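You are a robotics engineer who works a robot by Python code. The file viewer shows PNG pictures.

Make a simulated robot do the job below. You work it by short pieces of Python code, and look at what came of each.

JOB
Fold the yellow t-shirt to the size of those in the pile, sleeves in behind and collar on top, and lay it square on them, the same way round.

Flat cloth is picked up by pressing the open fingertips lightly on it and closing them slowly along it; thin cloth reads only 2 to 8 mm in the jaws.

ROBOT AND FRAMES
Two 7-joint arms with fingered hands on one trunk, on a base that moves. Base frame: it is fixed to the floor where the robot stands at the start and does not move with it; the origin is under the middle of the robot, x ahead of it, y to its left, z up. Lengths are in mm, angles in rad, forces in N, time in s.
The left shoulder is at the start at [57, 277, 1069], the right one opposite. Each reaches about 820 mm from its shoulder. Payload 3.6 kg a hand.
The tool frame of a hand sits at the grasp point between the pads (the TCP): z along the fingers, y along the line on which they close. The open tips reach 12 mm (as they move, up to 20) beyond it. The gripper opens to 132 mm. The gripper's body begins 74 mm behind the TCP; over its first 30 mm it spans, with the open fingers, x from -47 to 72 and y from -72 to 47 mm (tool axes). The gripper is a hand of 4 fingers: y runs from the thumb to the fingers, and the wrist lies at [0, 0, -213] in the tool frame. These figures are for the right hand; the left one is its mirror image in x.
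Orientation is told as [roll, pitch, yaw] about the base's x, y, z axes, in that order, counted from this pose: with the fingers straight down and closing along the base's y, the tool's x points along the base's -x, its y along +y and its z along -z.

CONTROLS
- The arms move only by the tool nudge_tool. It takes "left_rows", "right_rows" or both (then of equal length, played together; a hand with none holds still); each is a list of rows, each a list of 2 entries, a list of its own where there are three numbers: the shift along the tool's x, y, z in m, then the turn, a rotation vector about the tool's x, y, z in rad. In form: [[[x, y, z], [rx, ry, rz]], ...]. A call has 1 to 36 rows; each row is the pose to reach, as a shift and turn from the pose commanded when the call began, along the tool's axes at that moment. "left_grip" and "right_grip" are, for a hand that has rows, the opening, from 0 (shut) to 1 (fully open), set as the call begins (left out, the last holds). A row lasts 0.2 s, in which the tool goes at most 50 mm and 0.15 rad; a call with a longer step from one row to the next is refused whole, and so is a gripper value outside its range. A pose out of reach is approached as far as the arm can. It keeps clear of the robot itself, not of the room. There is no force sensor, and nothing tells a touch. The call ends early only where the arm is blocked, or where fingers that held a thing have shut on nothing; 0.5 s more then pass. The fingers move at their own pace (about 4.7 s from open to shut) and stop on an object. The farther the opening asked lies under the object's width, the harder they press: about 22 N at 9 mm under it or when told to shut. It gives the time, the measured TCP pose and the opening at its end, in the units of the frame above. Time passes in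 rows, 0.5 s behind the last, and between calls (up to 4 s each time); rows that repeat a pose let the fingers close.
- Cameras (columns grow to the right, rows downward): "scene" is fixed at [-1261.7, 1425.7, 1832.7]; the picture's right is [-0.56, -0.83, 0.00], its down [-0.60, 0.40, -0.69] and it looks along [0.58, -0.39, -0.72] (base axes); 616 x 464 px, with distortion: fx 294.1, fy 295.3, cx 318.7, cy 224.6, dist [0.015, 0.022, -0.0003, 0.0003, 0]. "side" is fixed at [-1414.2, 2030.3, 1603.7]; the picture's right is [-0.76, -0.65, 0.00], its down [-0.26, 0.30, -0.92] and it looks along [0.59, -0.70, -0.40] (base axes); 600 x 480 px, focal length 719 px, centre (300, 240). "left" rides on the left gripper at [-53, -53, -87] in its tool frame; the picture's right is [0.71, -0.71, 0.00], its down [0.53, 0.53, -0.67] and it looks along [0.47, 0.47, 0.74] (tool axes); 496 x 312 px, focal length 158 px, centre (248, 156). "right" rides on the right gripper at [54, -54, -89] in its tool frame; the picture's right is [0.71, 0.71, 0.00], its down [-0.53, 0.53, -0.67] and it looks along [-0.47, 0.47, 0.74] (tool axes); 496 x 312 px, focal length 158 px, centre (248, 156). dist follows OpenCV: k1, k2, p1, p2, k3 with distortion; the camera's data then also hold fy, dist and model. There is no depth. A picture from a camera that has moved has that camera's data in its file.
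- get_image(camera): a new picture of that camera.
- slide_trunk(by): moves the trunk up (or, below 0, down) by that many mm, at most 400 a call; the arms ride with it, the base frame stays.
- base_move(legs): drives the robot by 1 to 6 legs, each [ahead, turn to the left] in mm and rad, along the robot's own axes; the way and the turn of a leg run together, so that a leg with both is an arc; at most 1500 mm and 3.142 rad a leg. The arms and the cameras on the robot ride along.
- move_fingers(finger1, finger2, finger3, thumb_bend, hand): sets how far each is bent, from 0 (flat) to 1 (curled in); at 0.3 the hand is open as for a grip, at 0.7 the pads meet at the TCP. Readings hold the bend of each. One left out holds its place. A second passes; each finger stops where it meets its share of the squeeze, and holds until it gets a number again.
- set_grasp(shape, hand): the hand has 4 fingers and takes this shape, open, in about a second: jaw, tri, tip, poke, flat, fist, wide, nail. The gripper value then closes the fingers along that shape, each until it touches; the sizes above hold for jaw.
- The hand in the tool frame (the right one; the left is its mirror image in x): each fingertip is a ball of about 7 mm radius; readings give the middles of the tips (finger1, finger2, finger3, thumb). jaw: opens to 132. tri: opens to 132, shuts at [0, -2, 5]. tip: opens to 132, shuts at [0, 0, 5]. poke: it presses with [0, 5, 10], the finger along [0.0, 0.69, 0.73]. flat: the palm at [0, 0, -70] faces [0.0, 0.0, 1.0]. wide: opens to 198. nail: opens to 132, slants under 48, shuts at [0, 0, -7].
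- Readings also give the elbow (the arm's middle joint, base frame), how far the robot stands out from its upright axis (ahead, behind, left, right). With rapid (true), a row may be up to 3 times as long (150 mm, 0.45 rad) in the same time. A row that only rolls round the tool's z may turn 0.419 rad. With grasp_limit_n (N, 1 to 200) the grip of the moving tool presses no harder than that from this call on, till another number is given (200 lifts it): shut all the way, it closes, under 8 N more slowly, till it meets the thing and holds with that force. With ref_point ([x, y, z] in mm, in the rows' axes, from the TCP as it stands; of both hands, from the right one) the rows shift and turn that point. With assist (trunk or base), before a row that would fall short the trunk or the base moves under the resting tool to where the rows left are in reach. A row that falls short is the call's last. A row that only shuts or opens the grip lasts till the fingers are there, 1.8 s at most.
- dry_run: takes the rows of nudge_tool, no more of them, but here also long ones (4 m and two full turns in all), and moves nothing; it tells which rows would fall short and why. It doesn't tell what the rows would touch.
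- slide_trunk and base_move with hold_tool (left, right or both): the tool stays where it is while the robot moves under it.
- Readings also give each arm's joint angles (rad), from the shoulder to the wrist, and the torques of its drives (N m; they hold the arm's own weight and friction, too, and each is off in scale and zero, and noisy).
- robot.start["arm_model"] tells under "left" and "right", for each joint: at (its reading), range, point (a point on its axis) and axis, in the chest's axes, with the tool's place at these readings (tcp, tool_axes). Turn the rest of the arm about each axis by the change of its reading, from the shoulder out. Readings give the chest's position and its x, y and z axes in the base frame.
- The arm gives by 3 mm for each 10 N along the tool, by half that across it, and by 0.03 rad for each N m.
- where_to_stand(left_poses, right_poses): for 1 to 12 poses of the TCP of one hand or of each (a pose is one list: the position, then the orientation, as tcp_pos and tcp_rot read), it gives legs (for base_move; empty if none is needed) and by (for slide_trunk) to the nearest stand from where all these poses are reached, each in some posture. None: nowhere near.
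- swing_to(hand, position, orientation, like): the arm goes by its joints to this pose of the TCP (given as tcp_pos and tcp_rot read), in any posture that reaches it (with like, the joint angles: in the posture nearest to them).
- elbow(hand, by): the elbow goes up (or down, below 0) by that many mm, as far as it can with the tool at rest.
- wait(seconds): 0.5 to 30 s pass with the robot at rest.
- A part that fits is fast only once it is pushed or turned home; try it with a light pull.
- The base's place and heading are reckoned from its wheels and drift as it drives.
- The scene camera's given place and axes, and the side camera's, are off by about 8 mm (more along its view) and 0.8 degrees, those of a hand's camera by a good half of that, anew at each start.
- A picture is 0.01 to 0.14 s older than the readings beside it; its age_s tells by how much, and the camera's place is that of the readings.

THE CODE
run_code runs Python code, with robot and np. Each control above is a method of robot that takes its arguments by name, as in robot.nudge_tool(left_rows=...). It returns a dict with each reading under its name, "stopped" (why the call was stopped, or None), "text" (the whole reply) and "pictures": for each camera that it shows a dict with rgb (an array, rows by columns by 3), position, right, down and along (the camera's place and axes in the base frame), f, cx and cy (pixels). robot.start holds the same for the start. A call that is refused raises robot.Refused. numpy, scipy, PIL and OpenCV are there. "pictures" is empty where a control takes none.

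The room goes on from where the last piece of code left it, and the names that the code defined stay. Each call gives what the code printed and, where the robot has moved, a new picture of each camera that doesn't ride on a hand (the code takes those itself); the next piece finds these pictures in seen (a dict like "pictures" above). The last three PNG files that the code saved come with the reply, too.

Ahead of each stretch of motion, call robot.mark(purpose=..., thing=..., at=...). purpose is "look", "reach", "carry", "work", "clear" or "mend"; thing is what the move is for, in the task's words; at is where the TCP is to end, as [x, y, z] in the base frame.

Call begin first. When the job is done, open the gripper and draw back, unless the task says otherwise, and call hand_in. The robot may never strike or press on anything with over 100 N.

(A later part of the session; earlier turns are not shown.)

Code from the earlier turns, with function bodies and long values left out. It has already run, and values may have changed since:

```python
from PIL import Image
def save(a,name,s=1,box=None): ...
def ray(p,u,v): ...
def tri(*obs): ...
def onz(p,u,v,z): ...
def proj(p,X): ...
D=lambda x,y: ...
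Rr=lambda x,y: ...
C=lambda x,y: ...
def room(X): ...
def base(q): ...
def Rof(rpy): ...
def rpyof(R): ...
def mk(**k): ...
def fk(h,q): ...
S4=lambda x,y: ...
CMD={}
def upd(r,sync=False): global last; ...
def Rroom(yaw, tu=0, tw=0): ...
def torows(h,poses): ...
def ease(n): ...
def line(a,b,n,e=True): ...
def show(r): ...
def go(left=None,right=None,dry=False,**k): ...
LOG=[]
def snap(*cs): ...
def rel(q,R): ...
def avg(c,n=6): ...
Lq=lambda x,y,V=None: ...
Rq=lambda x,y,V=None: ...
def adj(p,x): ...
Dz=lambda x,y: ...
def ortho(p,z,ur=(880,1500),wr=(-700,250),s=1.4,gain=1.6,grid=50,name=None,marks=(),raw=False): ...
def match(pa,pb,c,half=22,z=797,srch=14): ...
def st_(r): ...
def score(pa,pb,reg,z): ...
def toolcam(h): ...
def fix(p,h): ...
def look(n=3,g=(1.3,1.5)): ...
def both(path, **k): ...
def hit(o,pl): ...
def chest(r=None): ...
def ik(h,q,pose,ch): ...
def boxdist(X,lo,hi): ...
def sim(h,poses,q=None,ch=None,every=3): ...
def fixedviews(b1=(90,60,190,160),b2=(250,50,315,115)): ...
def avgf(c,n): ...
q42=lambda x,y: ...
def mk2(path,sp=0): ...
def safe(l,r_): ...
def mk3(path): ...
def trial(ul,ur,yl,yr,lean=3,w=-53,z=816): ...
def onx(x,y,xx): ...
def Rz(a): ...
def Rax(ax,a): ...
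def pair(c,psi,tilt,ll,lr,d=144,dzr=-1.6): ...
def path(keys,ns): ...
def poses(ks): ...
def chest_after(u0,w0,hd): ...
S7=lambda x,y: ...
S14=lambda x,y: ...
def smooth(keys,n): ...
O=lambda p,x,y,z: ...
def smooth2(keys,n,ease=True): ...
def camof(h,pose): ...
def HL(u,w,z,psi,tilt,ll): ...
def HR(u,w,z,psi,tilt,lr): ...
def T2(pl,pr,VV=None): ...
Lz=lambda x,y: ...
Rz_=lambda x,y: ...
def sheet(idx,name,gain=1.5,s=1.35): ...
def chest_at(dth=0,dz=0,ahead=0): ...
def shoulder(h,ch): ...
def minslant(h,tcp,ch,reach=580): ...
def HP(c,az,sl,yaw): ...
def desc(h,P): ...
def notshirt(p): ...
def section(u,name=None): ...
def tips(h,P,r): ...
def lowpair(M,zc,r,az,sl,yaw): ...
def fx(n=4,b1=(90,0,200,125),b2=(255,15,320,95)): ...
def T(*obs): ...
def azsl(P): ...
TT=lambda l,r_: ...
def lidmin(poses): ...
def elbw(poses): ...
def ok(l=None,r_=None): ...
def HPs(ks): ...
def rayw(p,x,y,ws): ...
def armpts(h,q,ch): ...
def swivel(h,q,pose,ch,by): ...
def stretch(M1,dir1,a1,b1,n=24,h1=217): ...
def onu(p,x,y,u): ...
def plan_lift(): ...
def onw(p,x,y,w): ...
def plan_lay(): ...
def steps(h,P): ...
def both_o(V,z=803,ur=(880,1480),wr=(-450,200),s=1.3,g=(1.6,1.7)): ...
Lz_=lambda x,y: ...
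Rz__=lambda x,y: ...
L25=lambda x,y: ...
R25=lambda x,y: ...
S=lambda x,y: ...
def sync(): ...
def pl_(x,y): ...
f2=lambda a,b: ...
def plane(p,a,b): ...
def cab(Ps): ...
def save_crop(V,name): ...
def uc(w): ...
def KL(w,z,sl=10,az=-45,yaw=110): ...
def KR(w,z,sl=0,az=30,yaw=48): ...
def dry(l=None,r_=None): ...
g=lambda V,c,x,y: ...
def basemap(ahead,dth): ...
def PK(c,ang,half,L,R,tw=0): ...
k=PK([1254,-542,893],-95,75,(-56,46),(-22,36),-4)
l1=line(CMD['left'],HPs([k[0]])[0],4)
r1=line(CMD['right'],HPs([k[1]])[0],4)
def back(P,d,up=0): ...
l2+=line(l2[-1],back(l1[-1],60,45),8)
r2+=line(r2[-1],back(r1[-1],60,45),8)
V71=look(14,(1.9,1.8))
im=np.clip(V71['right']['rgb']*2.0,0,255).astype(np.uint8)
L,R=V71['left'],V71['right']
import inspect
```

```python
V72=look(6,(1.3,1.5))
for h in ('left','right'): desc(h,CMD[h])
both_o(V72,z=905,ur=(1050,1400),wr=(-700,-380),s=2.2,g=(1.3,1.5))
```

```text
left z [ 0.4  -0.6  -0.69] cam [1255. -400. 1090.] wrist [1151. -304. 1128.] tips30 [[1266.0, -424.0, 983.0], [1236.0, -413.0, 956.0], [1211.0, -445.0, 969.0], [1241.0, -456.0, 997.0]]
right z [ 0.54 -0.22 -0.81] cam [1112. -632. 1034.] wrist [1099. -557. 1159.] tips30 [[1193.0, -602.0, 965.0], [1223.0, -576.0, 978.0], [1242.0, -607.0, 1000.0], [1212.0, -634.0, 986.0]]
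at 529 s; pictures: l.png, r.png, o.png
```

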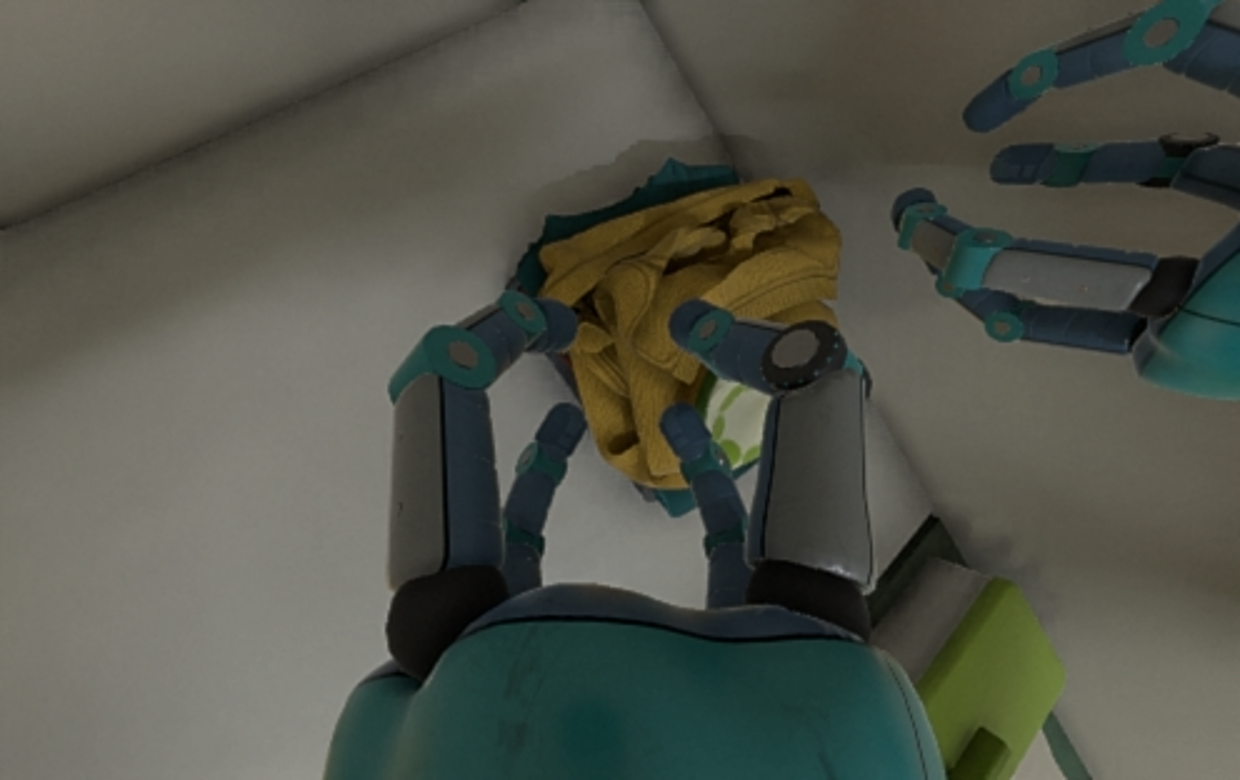

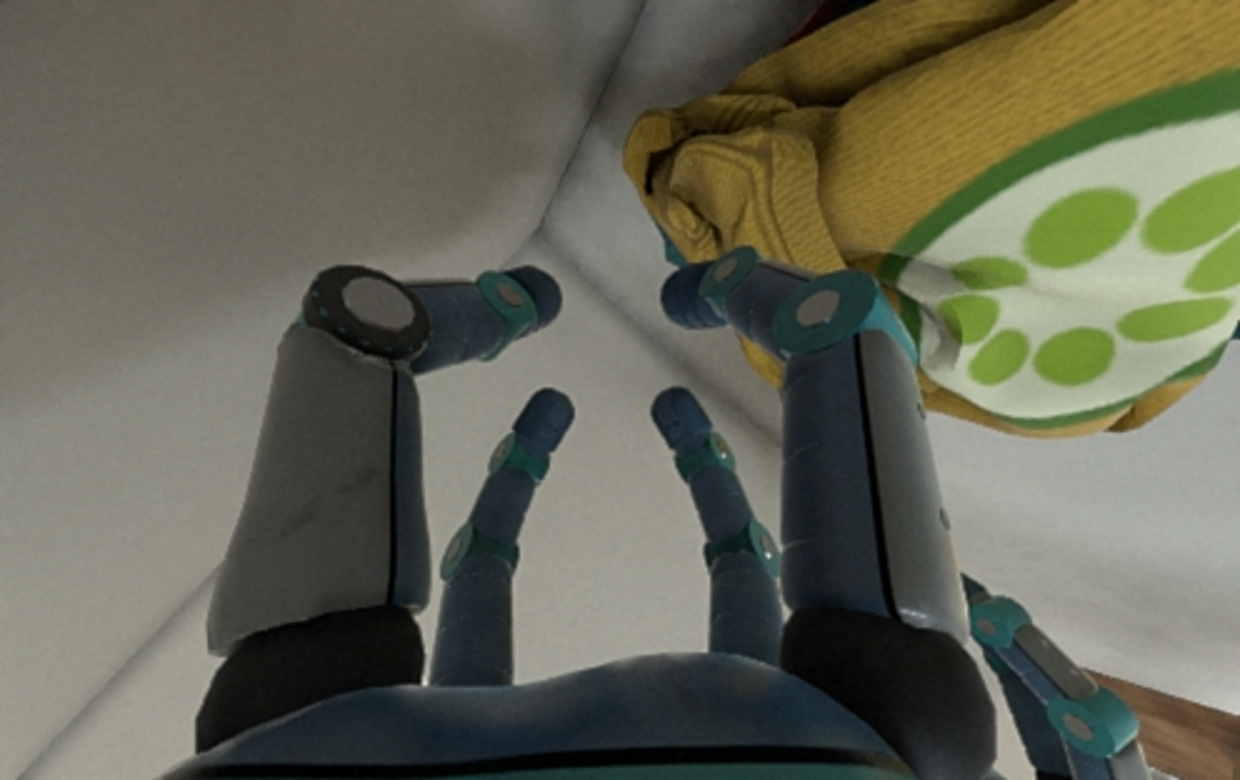

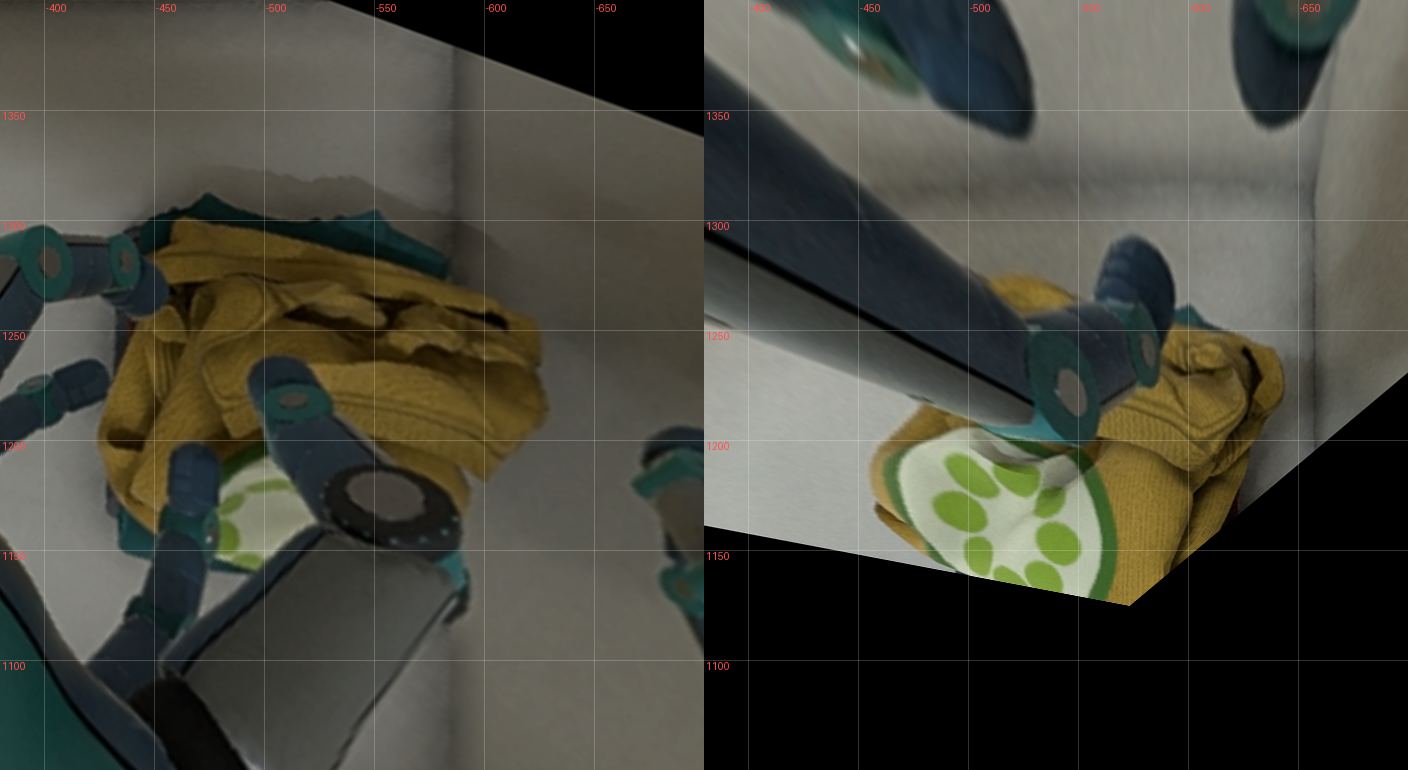

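```python
def crop(p,x0,y0,w,h,s,g,name):
    I=Image.fromarray(np.clip(p['rgb'][y0:y0+h,x0:x0+w].astype(float)*g,0,255).astype(np.uint8)).resize((w*s,h*s),Image.BICUBIC);I.save(name)
crop(V72['left'],195,55,160,160,7,2.2,'l.png')
crop(V72['right'],240,0,256,180,5,2.0,'r.png')
Lp=lambda x,y,V=V72:(V['left'],195+(x+.5)/7-.5,55+(y+.5)/7-.5)
Rp=lambda x,y,V=V72:(V['right'],240+(x+.5)/5-.5,(y+.5)/5-.5)
print(T(Lp(975,450),Rp(425,290)))
for z in (890,900,910,920,930):
    print(z,room(onz(*Lp(565,688),z)).round(),room(onz(*Lp(975,450),z)).round(),room(onz(*Rp(425,290),z)).round())
print(len(LOG))
```

```text
(array([1184., -599.,  907.]), [1.2, 1.2])
890 [1198. -492.  890.] [1177. -615.  890.] [1194. -596.  890.]
900 [1201. -488.  900.] [1181. -605.  900.] [1189. -598.  900.]
910 [1204. -483.  910.] [1185. -595.  910.] [1184. -601.  910.]
920 [1207. -479.  920.] [1189. -584.  920.] [1179. -603.  920.]
930 [1210. -474.  930.] [1193. -574.  930.] [1173. -605.  930.]
154
at 529 s; pictures: l.png, r.png
```

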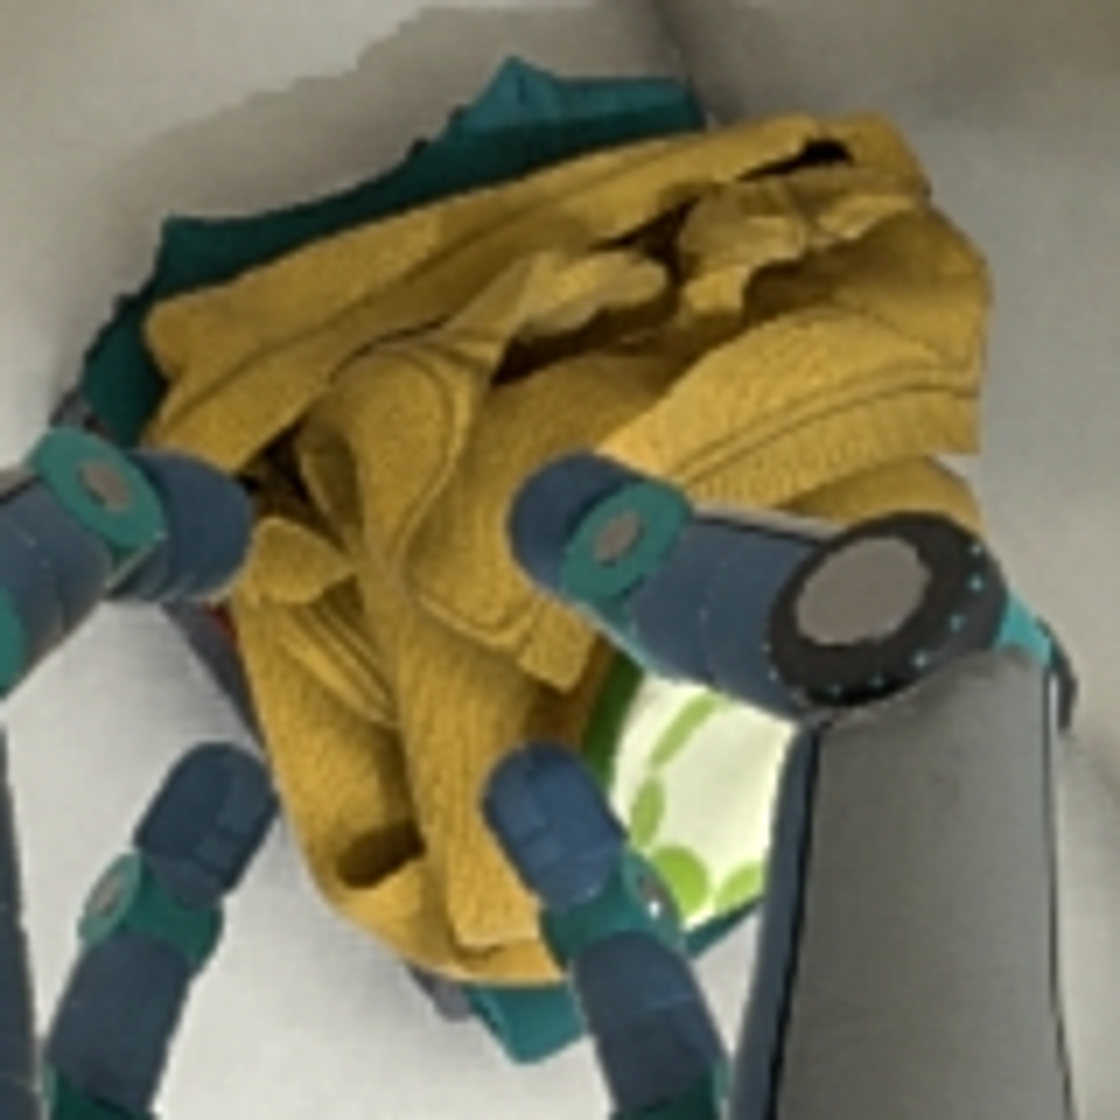

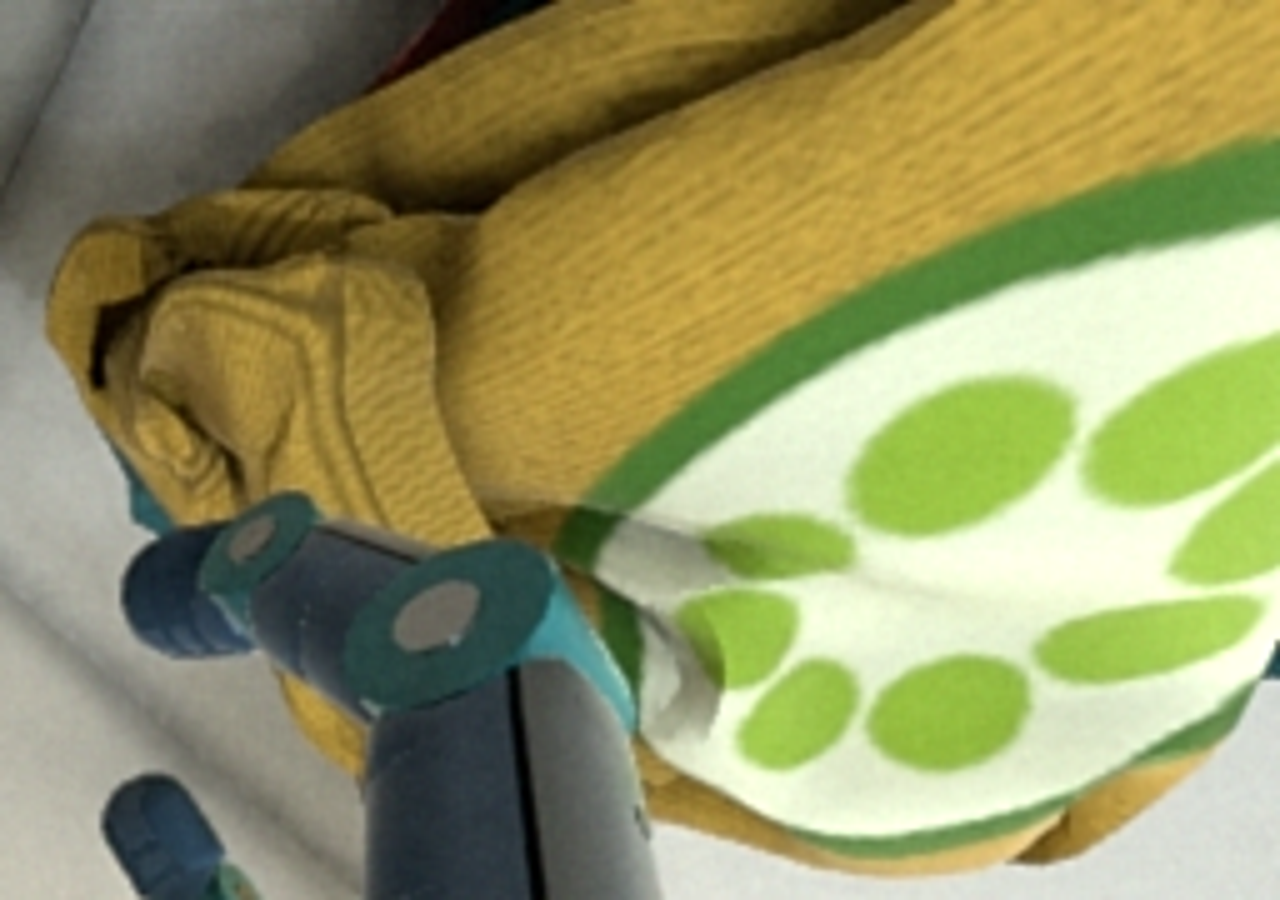

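```python
for i in range(1,6):
    V=LOG[-i];print(i,[room(np.array(V[c]['position'])).round().tolist() for c in ('left','right')])
ims=[]
for z in (880,895,910):
    A=ortho(V72['left'],z,(1100,1260),(-640,-420),2.2,2.0,20);B=ortho(V72['right'],z,(1100,1260),(-640,-420),2.2,1.7,20);ims.append((A,B))
I=Image.new('RGB',(A.width*2,A.height*3))
for k,(A,B) in enumerate(ims):I.paste(A,(0,k*A.height));I.paste(B,(A.width,k*A.height))
I.save('o.png')
V=LOG[-3]
save(np.clip(V['left']['rgb']*1.8,0,255).astype(np.uint8),'l.png',2.5);save(np.clip(V['right']['rgb']*1.7,0,255).astype(np.uint8),'r.png',2.5)
```

```text
1 [[1259.0, -400.0, 1098.0], [1121.0, -626.0, 1029.0]]
2 [[1259.0, -400.0, 1098.0], [1121.0, -626.0, 1029.0]]
3 [[1259.0, -400.0, 1098.0], [1121.0, -626.0, 1029.0]]
4 [[1259.0, -400.0, 1098.0], [1121.0, -626.0, 1029.0]]
5 [[1274.0, -435.0, 1023.0], [1145.0, -638.0, 948.0]]
at 529 s; pictures: o.png, l.png, r.png
```

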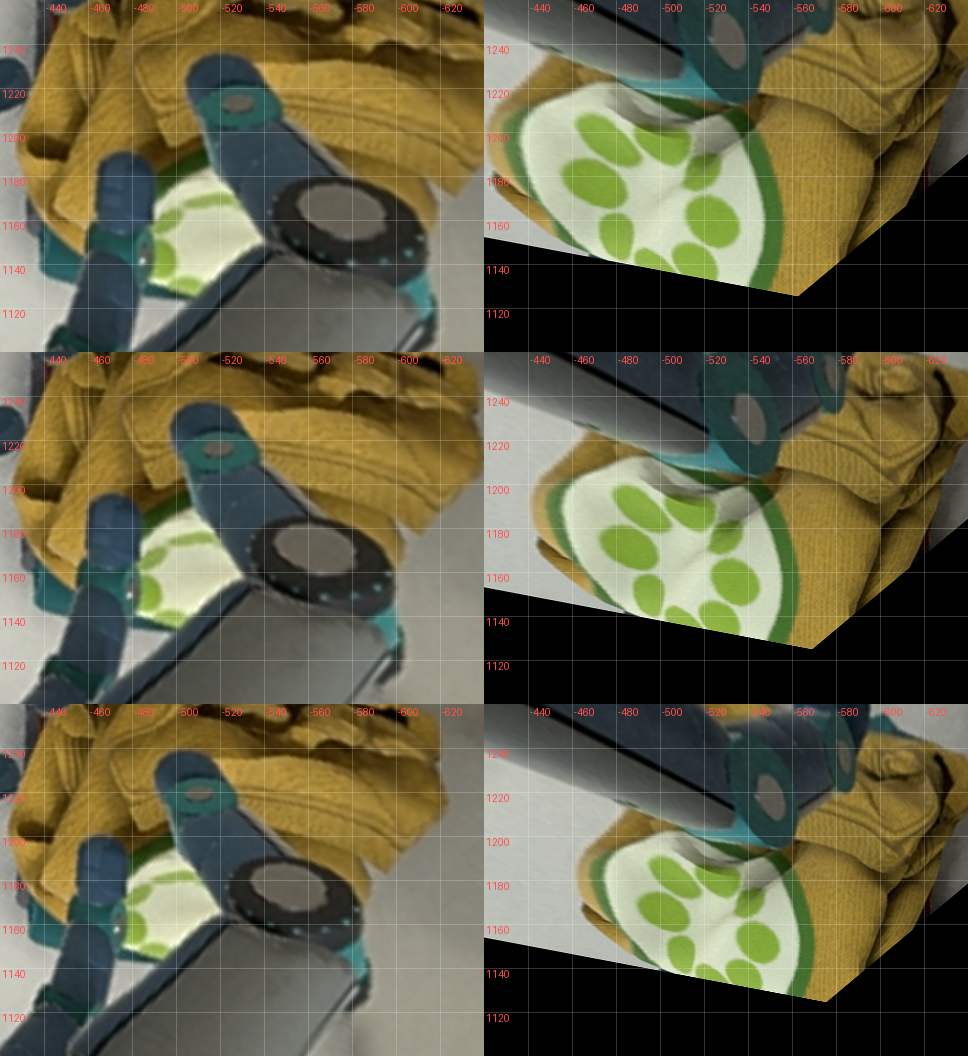

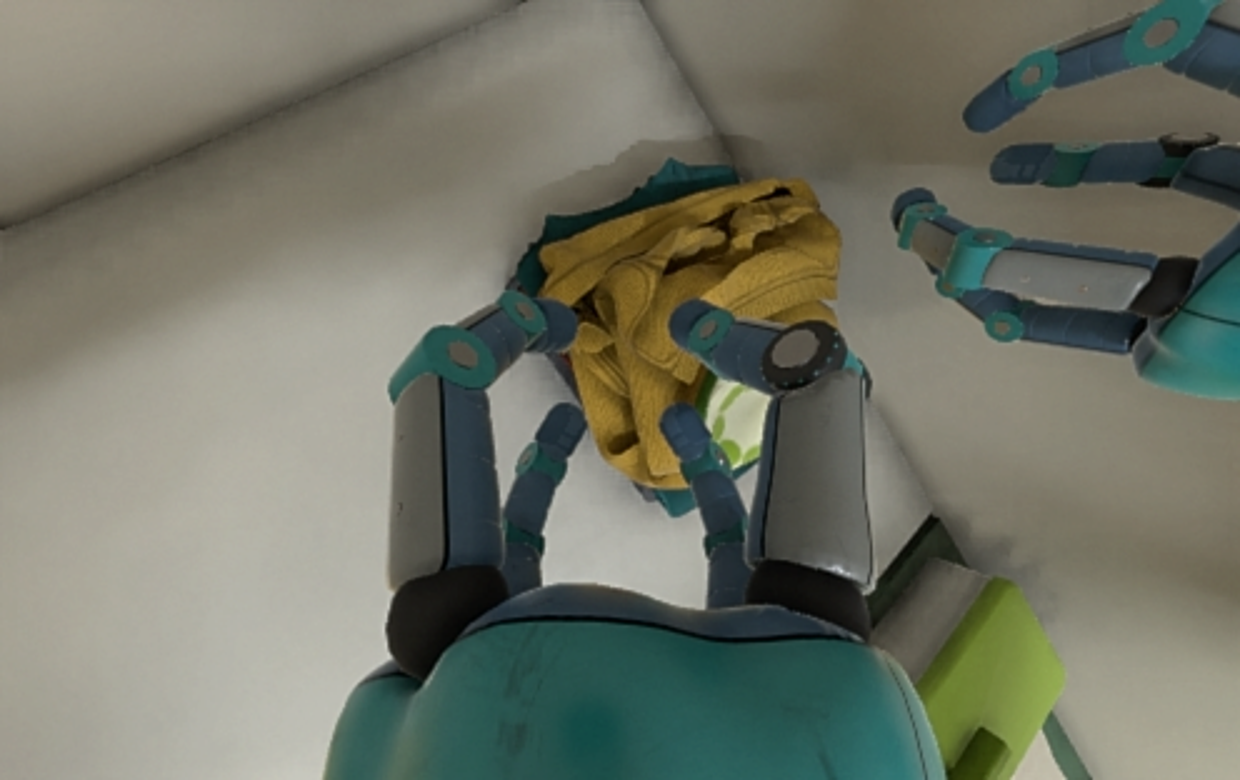

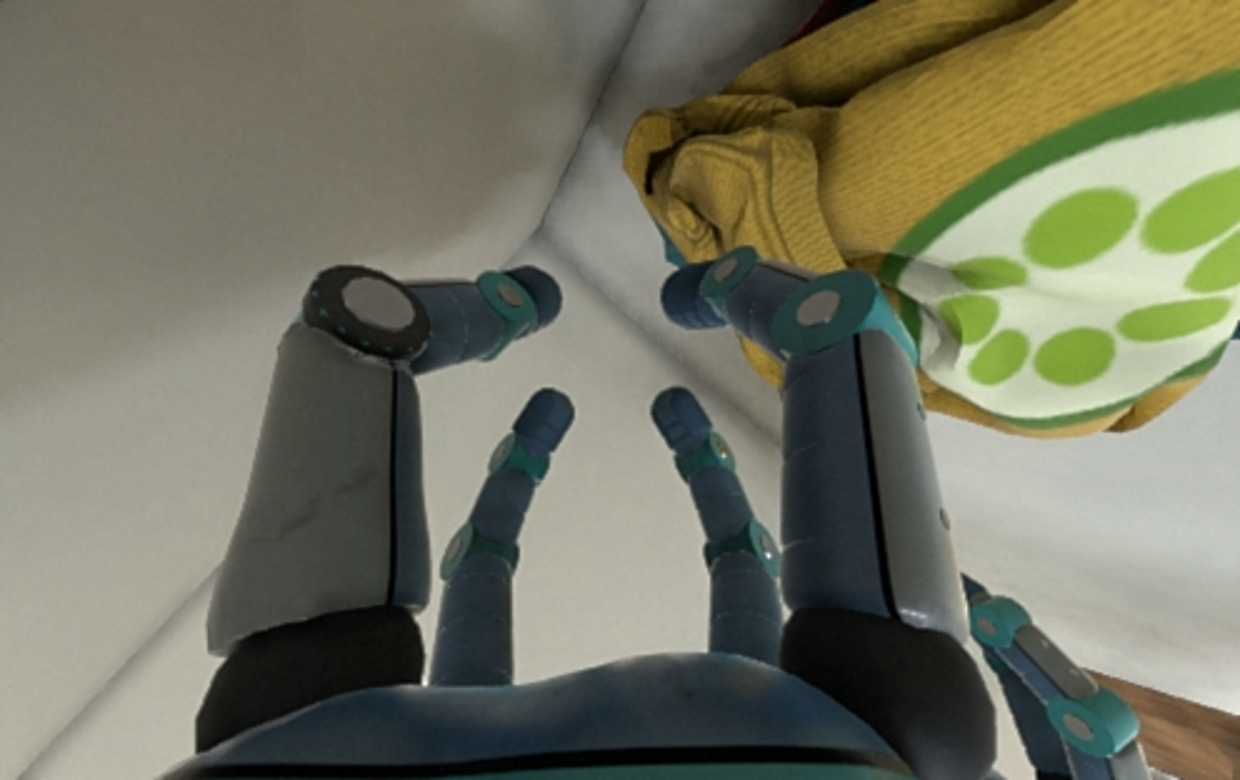

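```python
def HT(c,az,sl,yaw):
    P=HP(c,az,sl,yaw);return (P[0]-5*P[1][:,2],P[1])
for az,sl,yaw in [(-12,45,33),(-15,45,30),(-20,45,25)]:
    P0=HT([1192,-546,926],az,sl,yaw);P1=HT([1225,-551,908],az,sl,yaw);P2=HT([1262,-553,950],az,sl,yaw);P3=HT([1335,-553,888],az,sl,yaw)
    R=line(CMD['right'],P0,10)+[P1]+line(P1,P2,3)+line(P2,P3,4)
    print(az,steps('right',R),ok(None,R));desc('right',P0);desc('right',P3)
```

```text
reach True lid 999 relbow -603
-12 (np.float64(37.9), np.float64(0.089)) True
right z [ 0.69 -0.15 -0.71] cam [1112. -607.  992.] wrist [1041. -514. 1080.] tips30 [[1173.0, -564.0, 911.0], [1182.0, -522.0, 911.0], [1211.0, -528.0, 941.0], [1202.0, -570.0, 941.0]]
right z [ 0.69 -0.15 -0.71] cam [1255. -614.  954.] wrist [1184. -521. 1042.] tips30 [[1316.0, -571.0, 873.0], [1325.0, -529.0, 873.0], [1354.0, -535.0, 903.0], [1345.0, -577.0, 903.0]]
reach True lid 999 relbow -600
-15 (np.float64(37.9), np.float64(0.084)) True
right z [ 0.68 -0.18 -0.71] cam [1109. -603.  992.] wrist [1043. -506. 1080.] tips30 [[1172.0, -563.0, 911.0], [1183.0, -522.0, 911.0], [1212.0, -529.0, 941.0], [1201.0, -570.0, 941.0]]
right z [ 0.68 -0.18 -0.71] cam [1252. -610.  954.] wrist [1186. -513. 1042.] tips30 [[1315.0, -570.0, 873.0], [1326.0, -529.0, 873.0], [1355.0, -536.0, 903.0], [1344.0, -577.0, 903.0]]
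reach True lid 999 relbow -595
-20 (np.float64(37.9), np.float64(0.075)) True
right z [ 0.66 -0.24 -0.71] cam [1104. -595.  992.] wrist [1047. -493. 1080.] tips30 [[1171.0, -561.0, 911.0], [1185.0, -521.0, 911.0], [1213.0, -531.0, 941.0], [1199.0, -571.0, 941.0]]
right z [ 0.66 -0.24 -0.71] cam [1247. -602.  954.] wrist [1190. -500. 1042.] tips30 [[1314.0, -568.0, 873.0], [1328.0, -528.0, 873.0], [1356.0, -538.0, 903.0], [1342.0, -578.0, 903.0]]
at 529 s; pictures: scene, side
```

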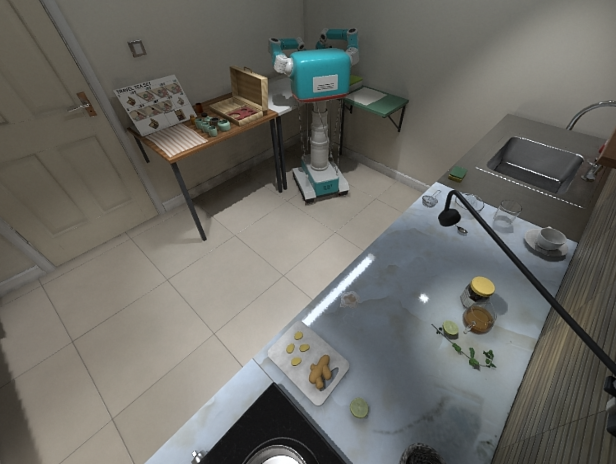

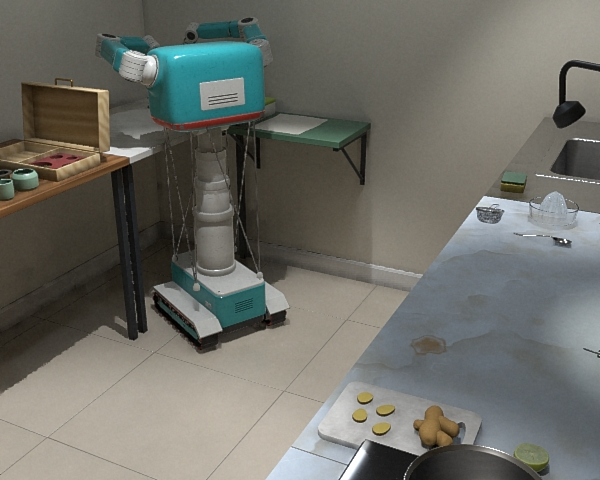

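```python
P0=HT([1192,-546,926],-14,45,31)
mid=HT([1192,-572,965],-18,41,12)
kr=smooth([[1218,-604,983,-22,36,-9],[1196,-574,962,-18,41,12],[1192,-546,926,-14,45,31]],10)
R=[HT(k[:3],*k[3:]) for k in kr]
L=line(CMD['left'],HP([1190,-410,968],-56,46,15),10)
print(steps('right',R),steps('left',L))
robot.mark(purpose='mend',thing='curled collar of the yellow t-shirt',at=[float(x) for x in P0[0]])
if ok(L,R):
    go(L,R,right_grip=0.33)
    V73=look(6,(1.8,1.7))
```

```text
(np.float64(12.9), np.float64(0.104)) (np.float64(6.5), np.float64(0.0))
reach True lid 116 relbow -602
t 531.7 stopped None
left [1190.5 -410.1  969.1] cmd [1190. -410.  968.] rot [-44.2 -13.3  20.3] w 44.1 elbow [ 1.1492e+03 -7.0000e-01  1.1681e+03] q [ 1.72  0.43 -1.49  1.45 -2.13  0.93  0.83]
right [1188.4 -545.3  930. ] cmd [1188.6 -545.1  929.5] rot [-35.4 -30.   40.6] w 44.1 elbow [ 783.8 -600.9 1175.2] q [ 1.62  0.95 -1.68  1.61  0.98 -0.73 -1.2 ]
at 532 s; pictures: scene, side, l.png, r.png
```

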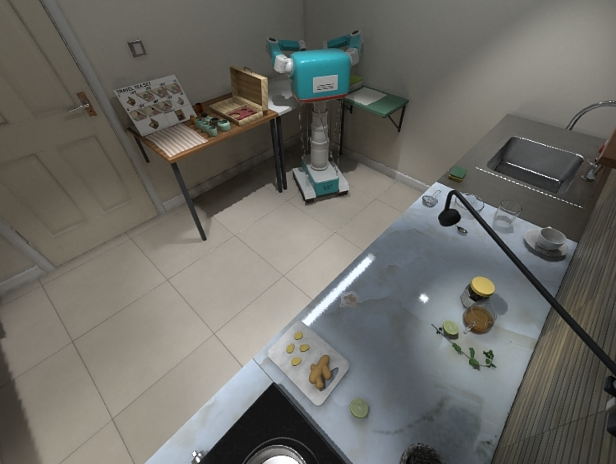

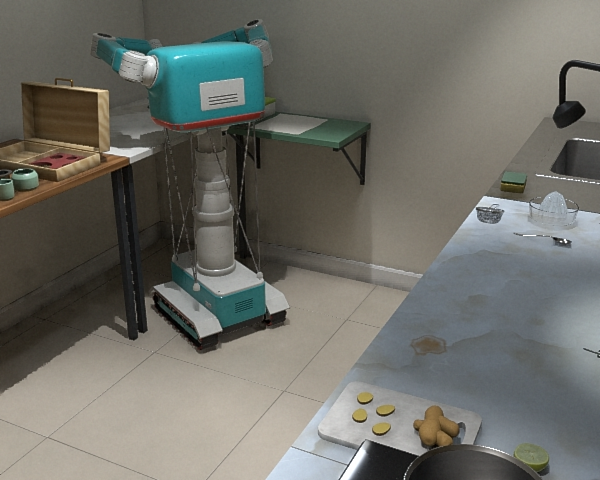

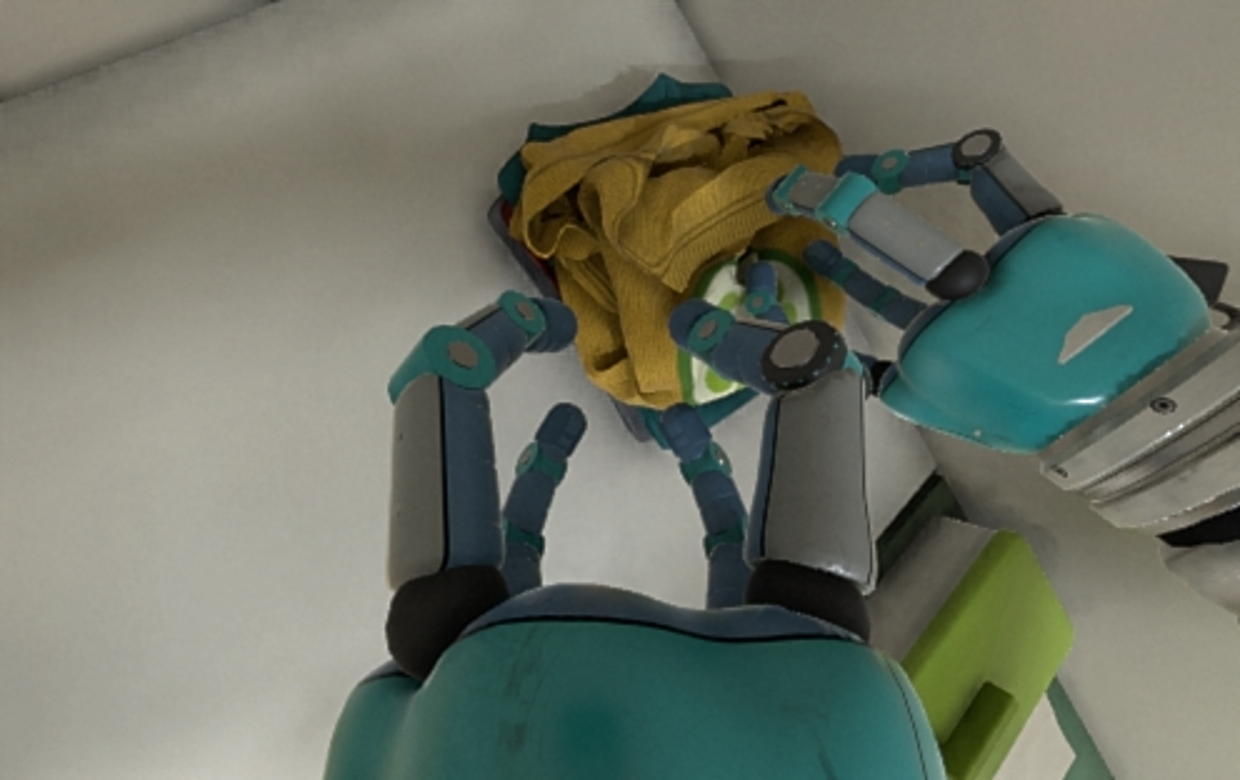

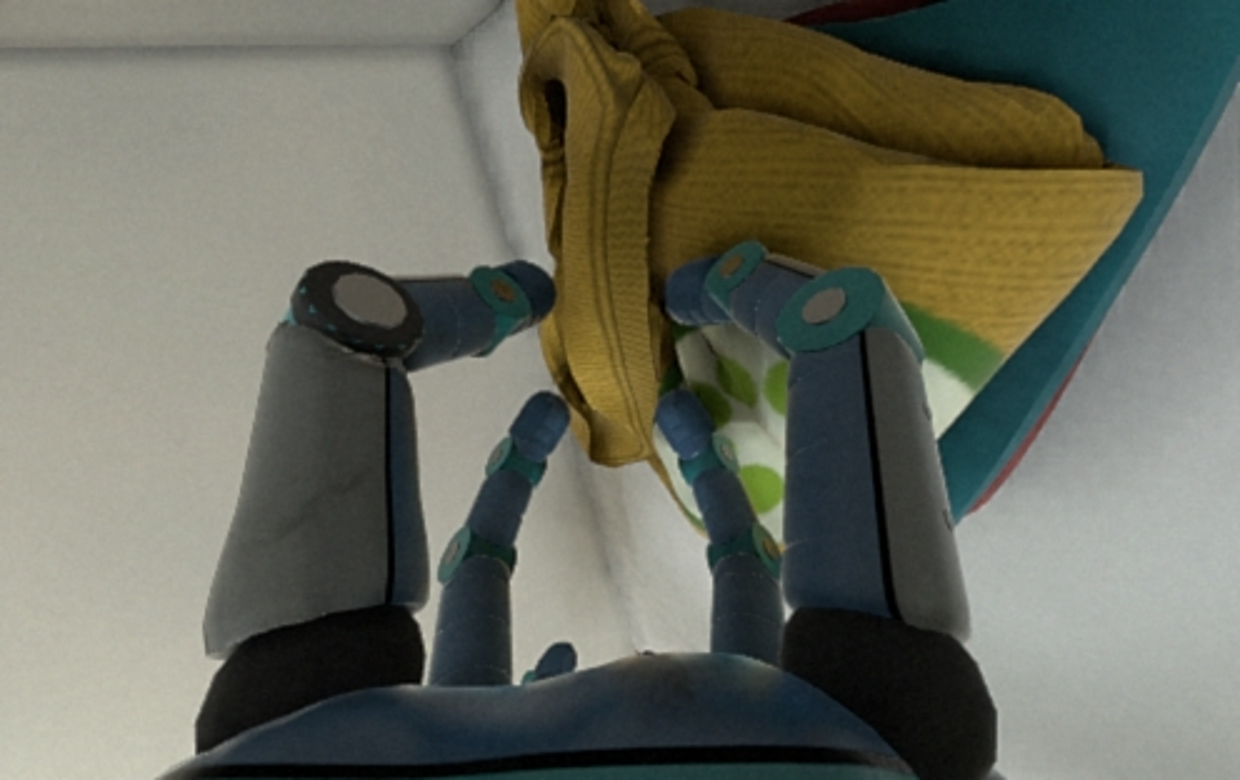

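```python
crop(V73['left'],190,20,160,160,7,2.2,'l.png')
crop(V73['right'],190,0,200,220,5,2.0,'r.png')
```

```text
at 532 s; pictures: l.png, r.png
```

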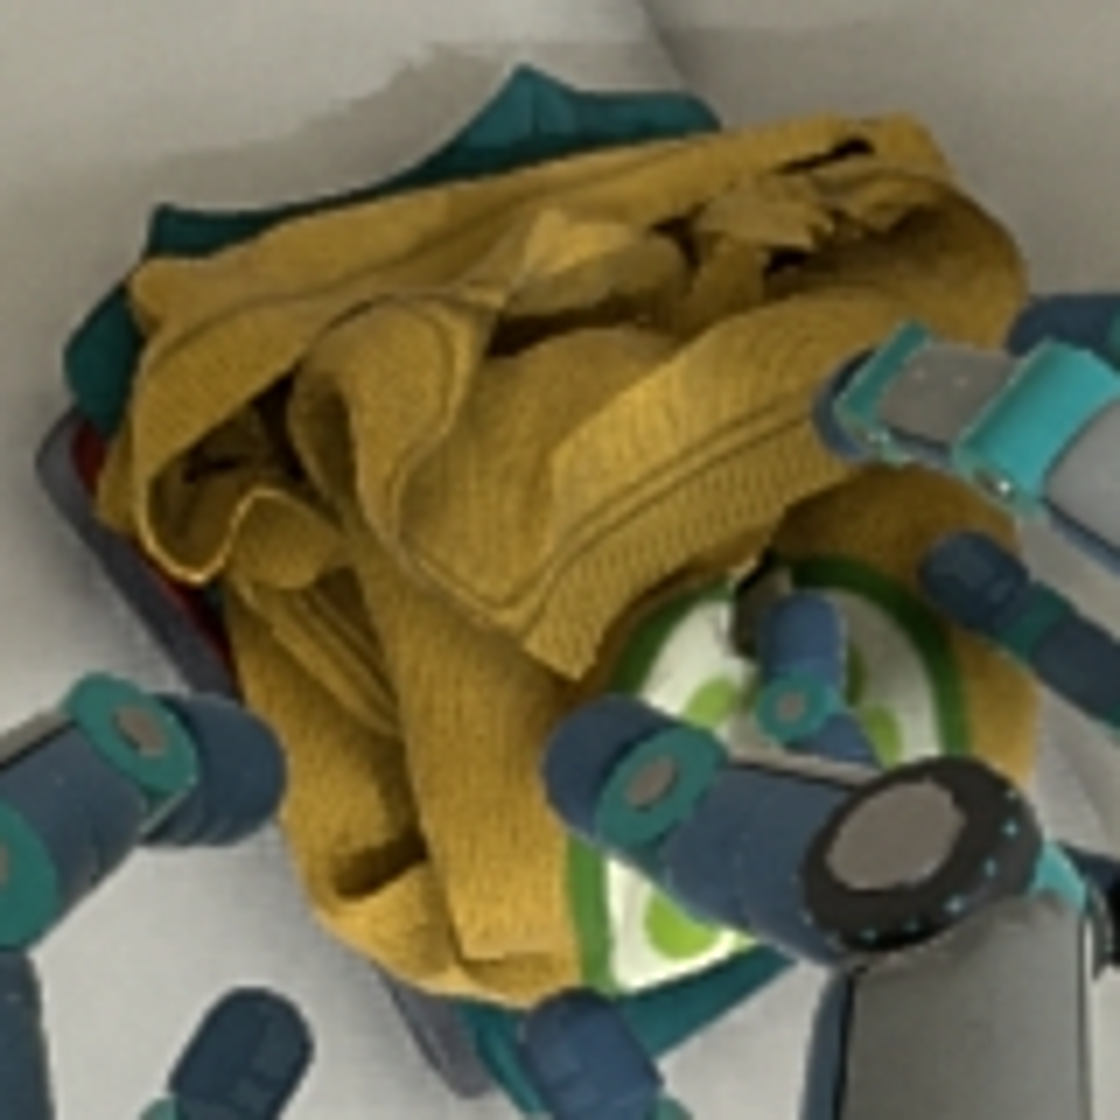

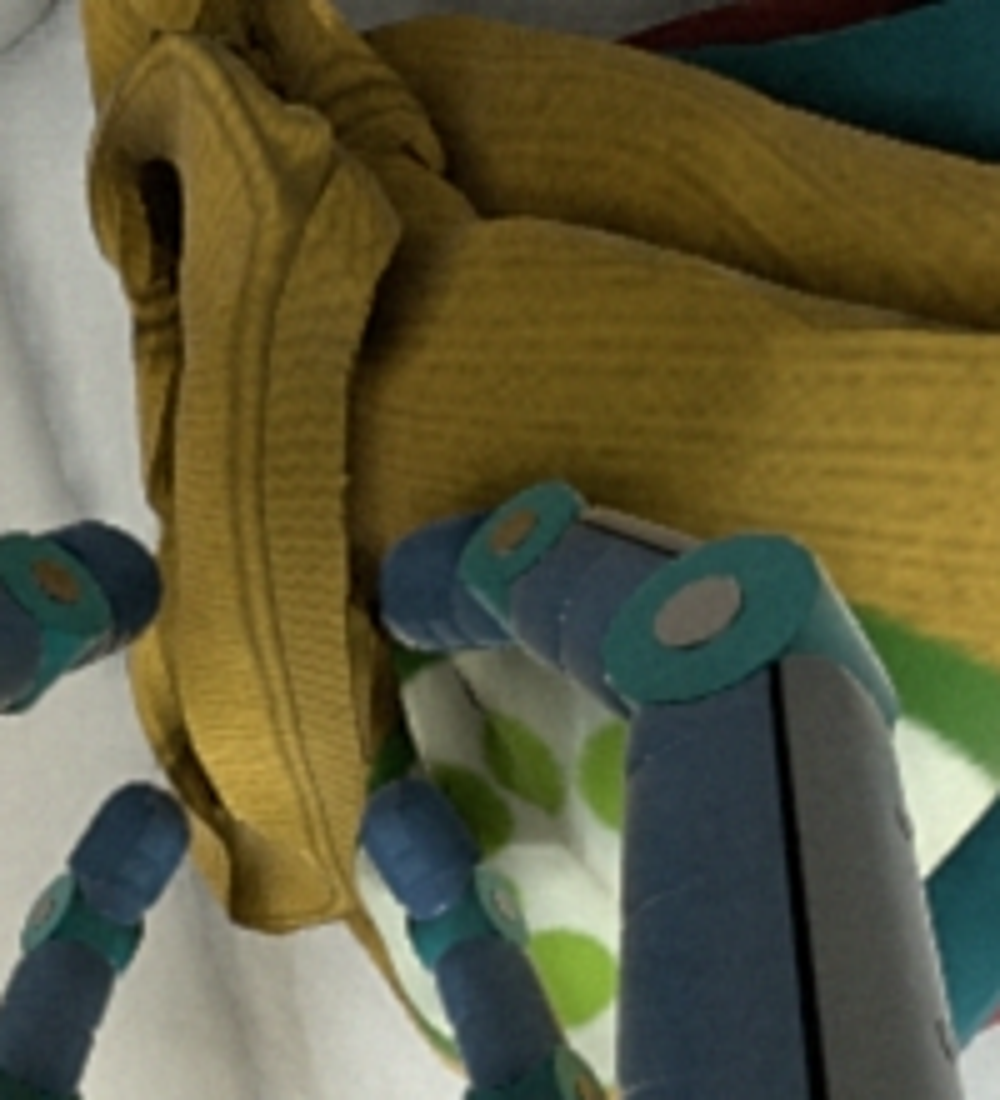

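```python
Lq=lambda x,y,V=V73:(V['left'],190+(x+.5)/7-.5,20+(y+.5)/7-.5)
Rq=lambda x,y,V=V73:(V['right'],190+(x+.5)/5-.5,(y+.5)/5-.5)
def dens(pts,n=12):
    pts=np.array(pts,float);return np.concatenate([np.linspace(a,b,n) for a,b in zip(pts[:-1],pts[1:])])
edgeR=dens([(398,230),(375,300),(352,380),(346,480),(348,580),(352,680),(362,760),(355,860),(348,912)])
for p in [(582,678),(605,640),(650,590),(720,548),(780,515),(840,480)]:
    c=[(T(Lq(*p),Rq(*q)),q) for q in edgeR];c.sort(key=lambda t:sum(t[0][1]));print(p,c[0])
seamR=dens([(335,155),(290,240),(265,340),(262,480),(275,620),(310,760),(340,880)])
for p in [(530,625),(580,565),(650,505),(720,460),(800,420)]:
    c=[(T(Lq(*p),Rq(*q)),q) for q in seamR];c.sort(key=lambda t:sum(t[0][1]));print('seam',p,c[0])
print('Rtip',T(Lp(975,450),Rq(398,230),Rp(425,290)))
print('Ltip',T(Lp(565,688),Lq(582,678)))
print('spot',T(Lq(712,705),Rq(572,975)),T(Rp(700,715),Rq(572,975)),T(Rp(800,715),Rq(572,975)))
print('spot2',T(Rp(780,545),Rq(522,760)),T(Rp(740,635),Rq(470,805)))
print('ring',T(Rp(590,520),Rq(410,660)))
```

```text
(582, 678) ((array([1203., -488.,  906.]), [5.2, 5.2]), array([348., 912.]))
(605, 640) ((array([1203., -492.,  909.]), [1.9, 1.9]), array([348., 912.]))
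(650, 590) ((array([1204., -506.,  906.]), [0.1, 0.1]), array([355.63636364, 850.90909091]))
(720, 548) ((array([1202., -527.,  902.]), [0.2, 0.2]), array([360.18181818, 745.45454545]))
(780, 515) ((array([1200., -541.,  904.]), [0.1, 0.1]), array([352., 680.]))
(840, 480) ((array([1199., -559.,  903.]), [0.0, 0.0]), array([347.81818182, 570.90909091]))
seam (530, 625) ((array([1214., -487.,  899.]), [3.1, 3.1]), array([340., 880.]))
seam (580, 565) ((array([1215., -499.,  902.]), [0.1, 0.1]), array([331.81818182, 847.27272727]))
seam (650, 505) ((array([1217., -520.,  901.]), [0.3, 0.3]), array([310., 760.]))
seam (720, 460) ((array([1216., -537.,  903.]), [0.3, 0.3]), array([290.90909091, 683.63636364]))
seam (800, 420) ((array([1213., -555.,  906.]), [0.1, 0.1]), array([272.63636364, 594.54545455]))
Rtip (array([1184., -600.,  905.]), [0.6, 1.9, 2.3])
Ltip (array([1198., -493.,  890.]), [0.7, 0.7])
spot (array([1170., -501.,  904.]), [9.8, 9.8]) (array([1115., -621., 1014.]), [13.7, 13.7]) (array([1170., -504.,  908.]), [11.0, 11.0])
spot2 (array([1177., -527.,  891.]), [0.6, 0.6]) (array([1190., -510.,  888.]), [0.6, 0.6])
ring (array([1196., -544.,  893.]), [2.7, 2.7])
at 532 s; pictures: none, as the robot has not moved
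```

```python
kr=smooth([[1192,-546,926,-14,45,31],[1194,-544,908,-14,45,31],[1205,-545,903,-14,46,31],[1223,-548,904,-14,47,31]],9)
R=[HT(k[:3],*k[3:]) for k in kr]
print(steps('right',R),tips('right',R[-1],29))
if ok(None,R):
    go(None,R)
    V74=look(6,(1.8,1.7))
```

```text
(np.float64(7.3), np.float64(0.009)) [[1204. -564.  889.]
 [1214. -525.  889.]
 [1242. -532.  919.]
 [1232. -571.  919.]]
reach True lid 999 relbow -601
t 534.0 stopped None
left [1190.2 -410.   969.2] cmd [1190. -410.  968.] rot [-44.2 -13.3  20.3] w 44.1 elbow [ 1.1492e+03 -7.0000e-01  1.1681e+03] q [ 1.72  0.43 -1.49  1.45 -2.13  0.93  0.83]
right [1219.2 -546.8  908.2] cmd [1219.5 -547.1  907.4] rot [-37.2 -31.3  41.5] w 44.1 elbow [ 806.2 -589.2 1152.8] q [ 1.57  0.85 -1.67  1.47  0.93 -0.66 -1.2 ]
at 534 s; pictures: scene, side, l.png, r.png
```

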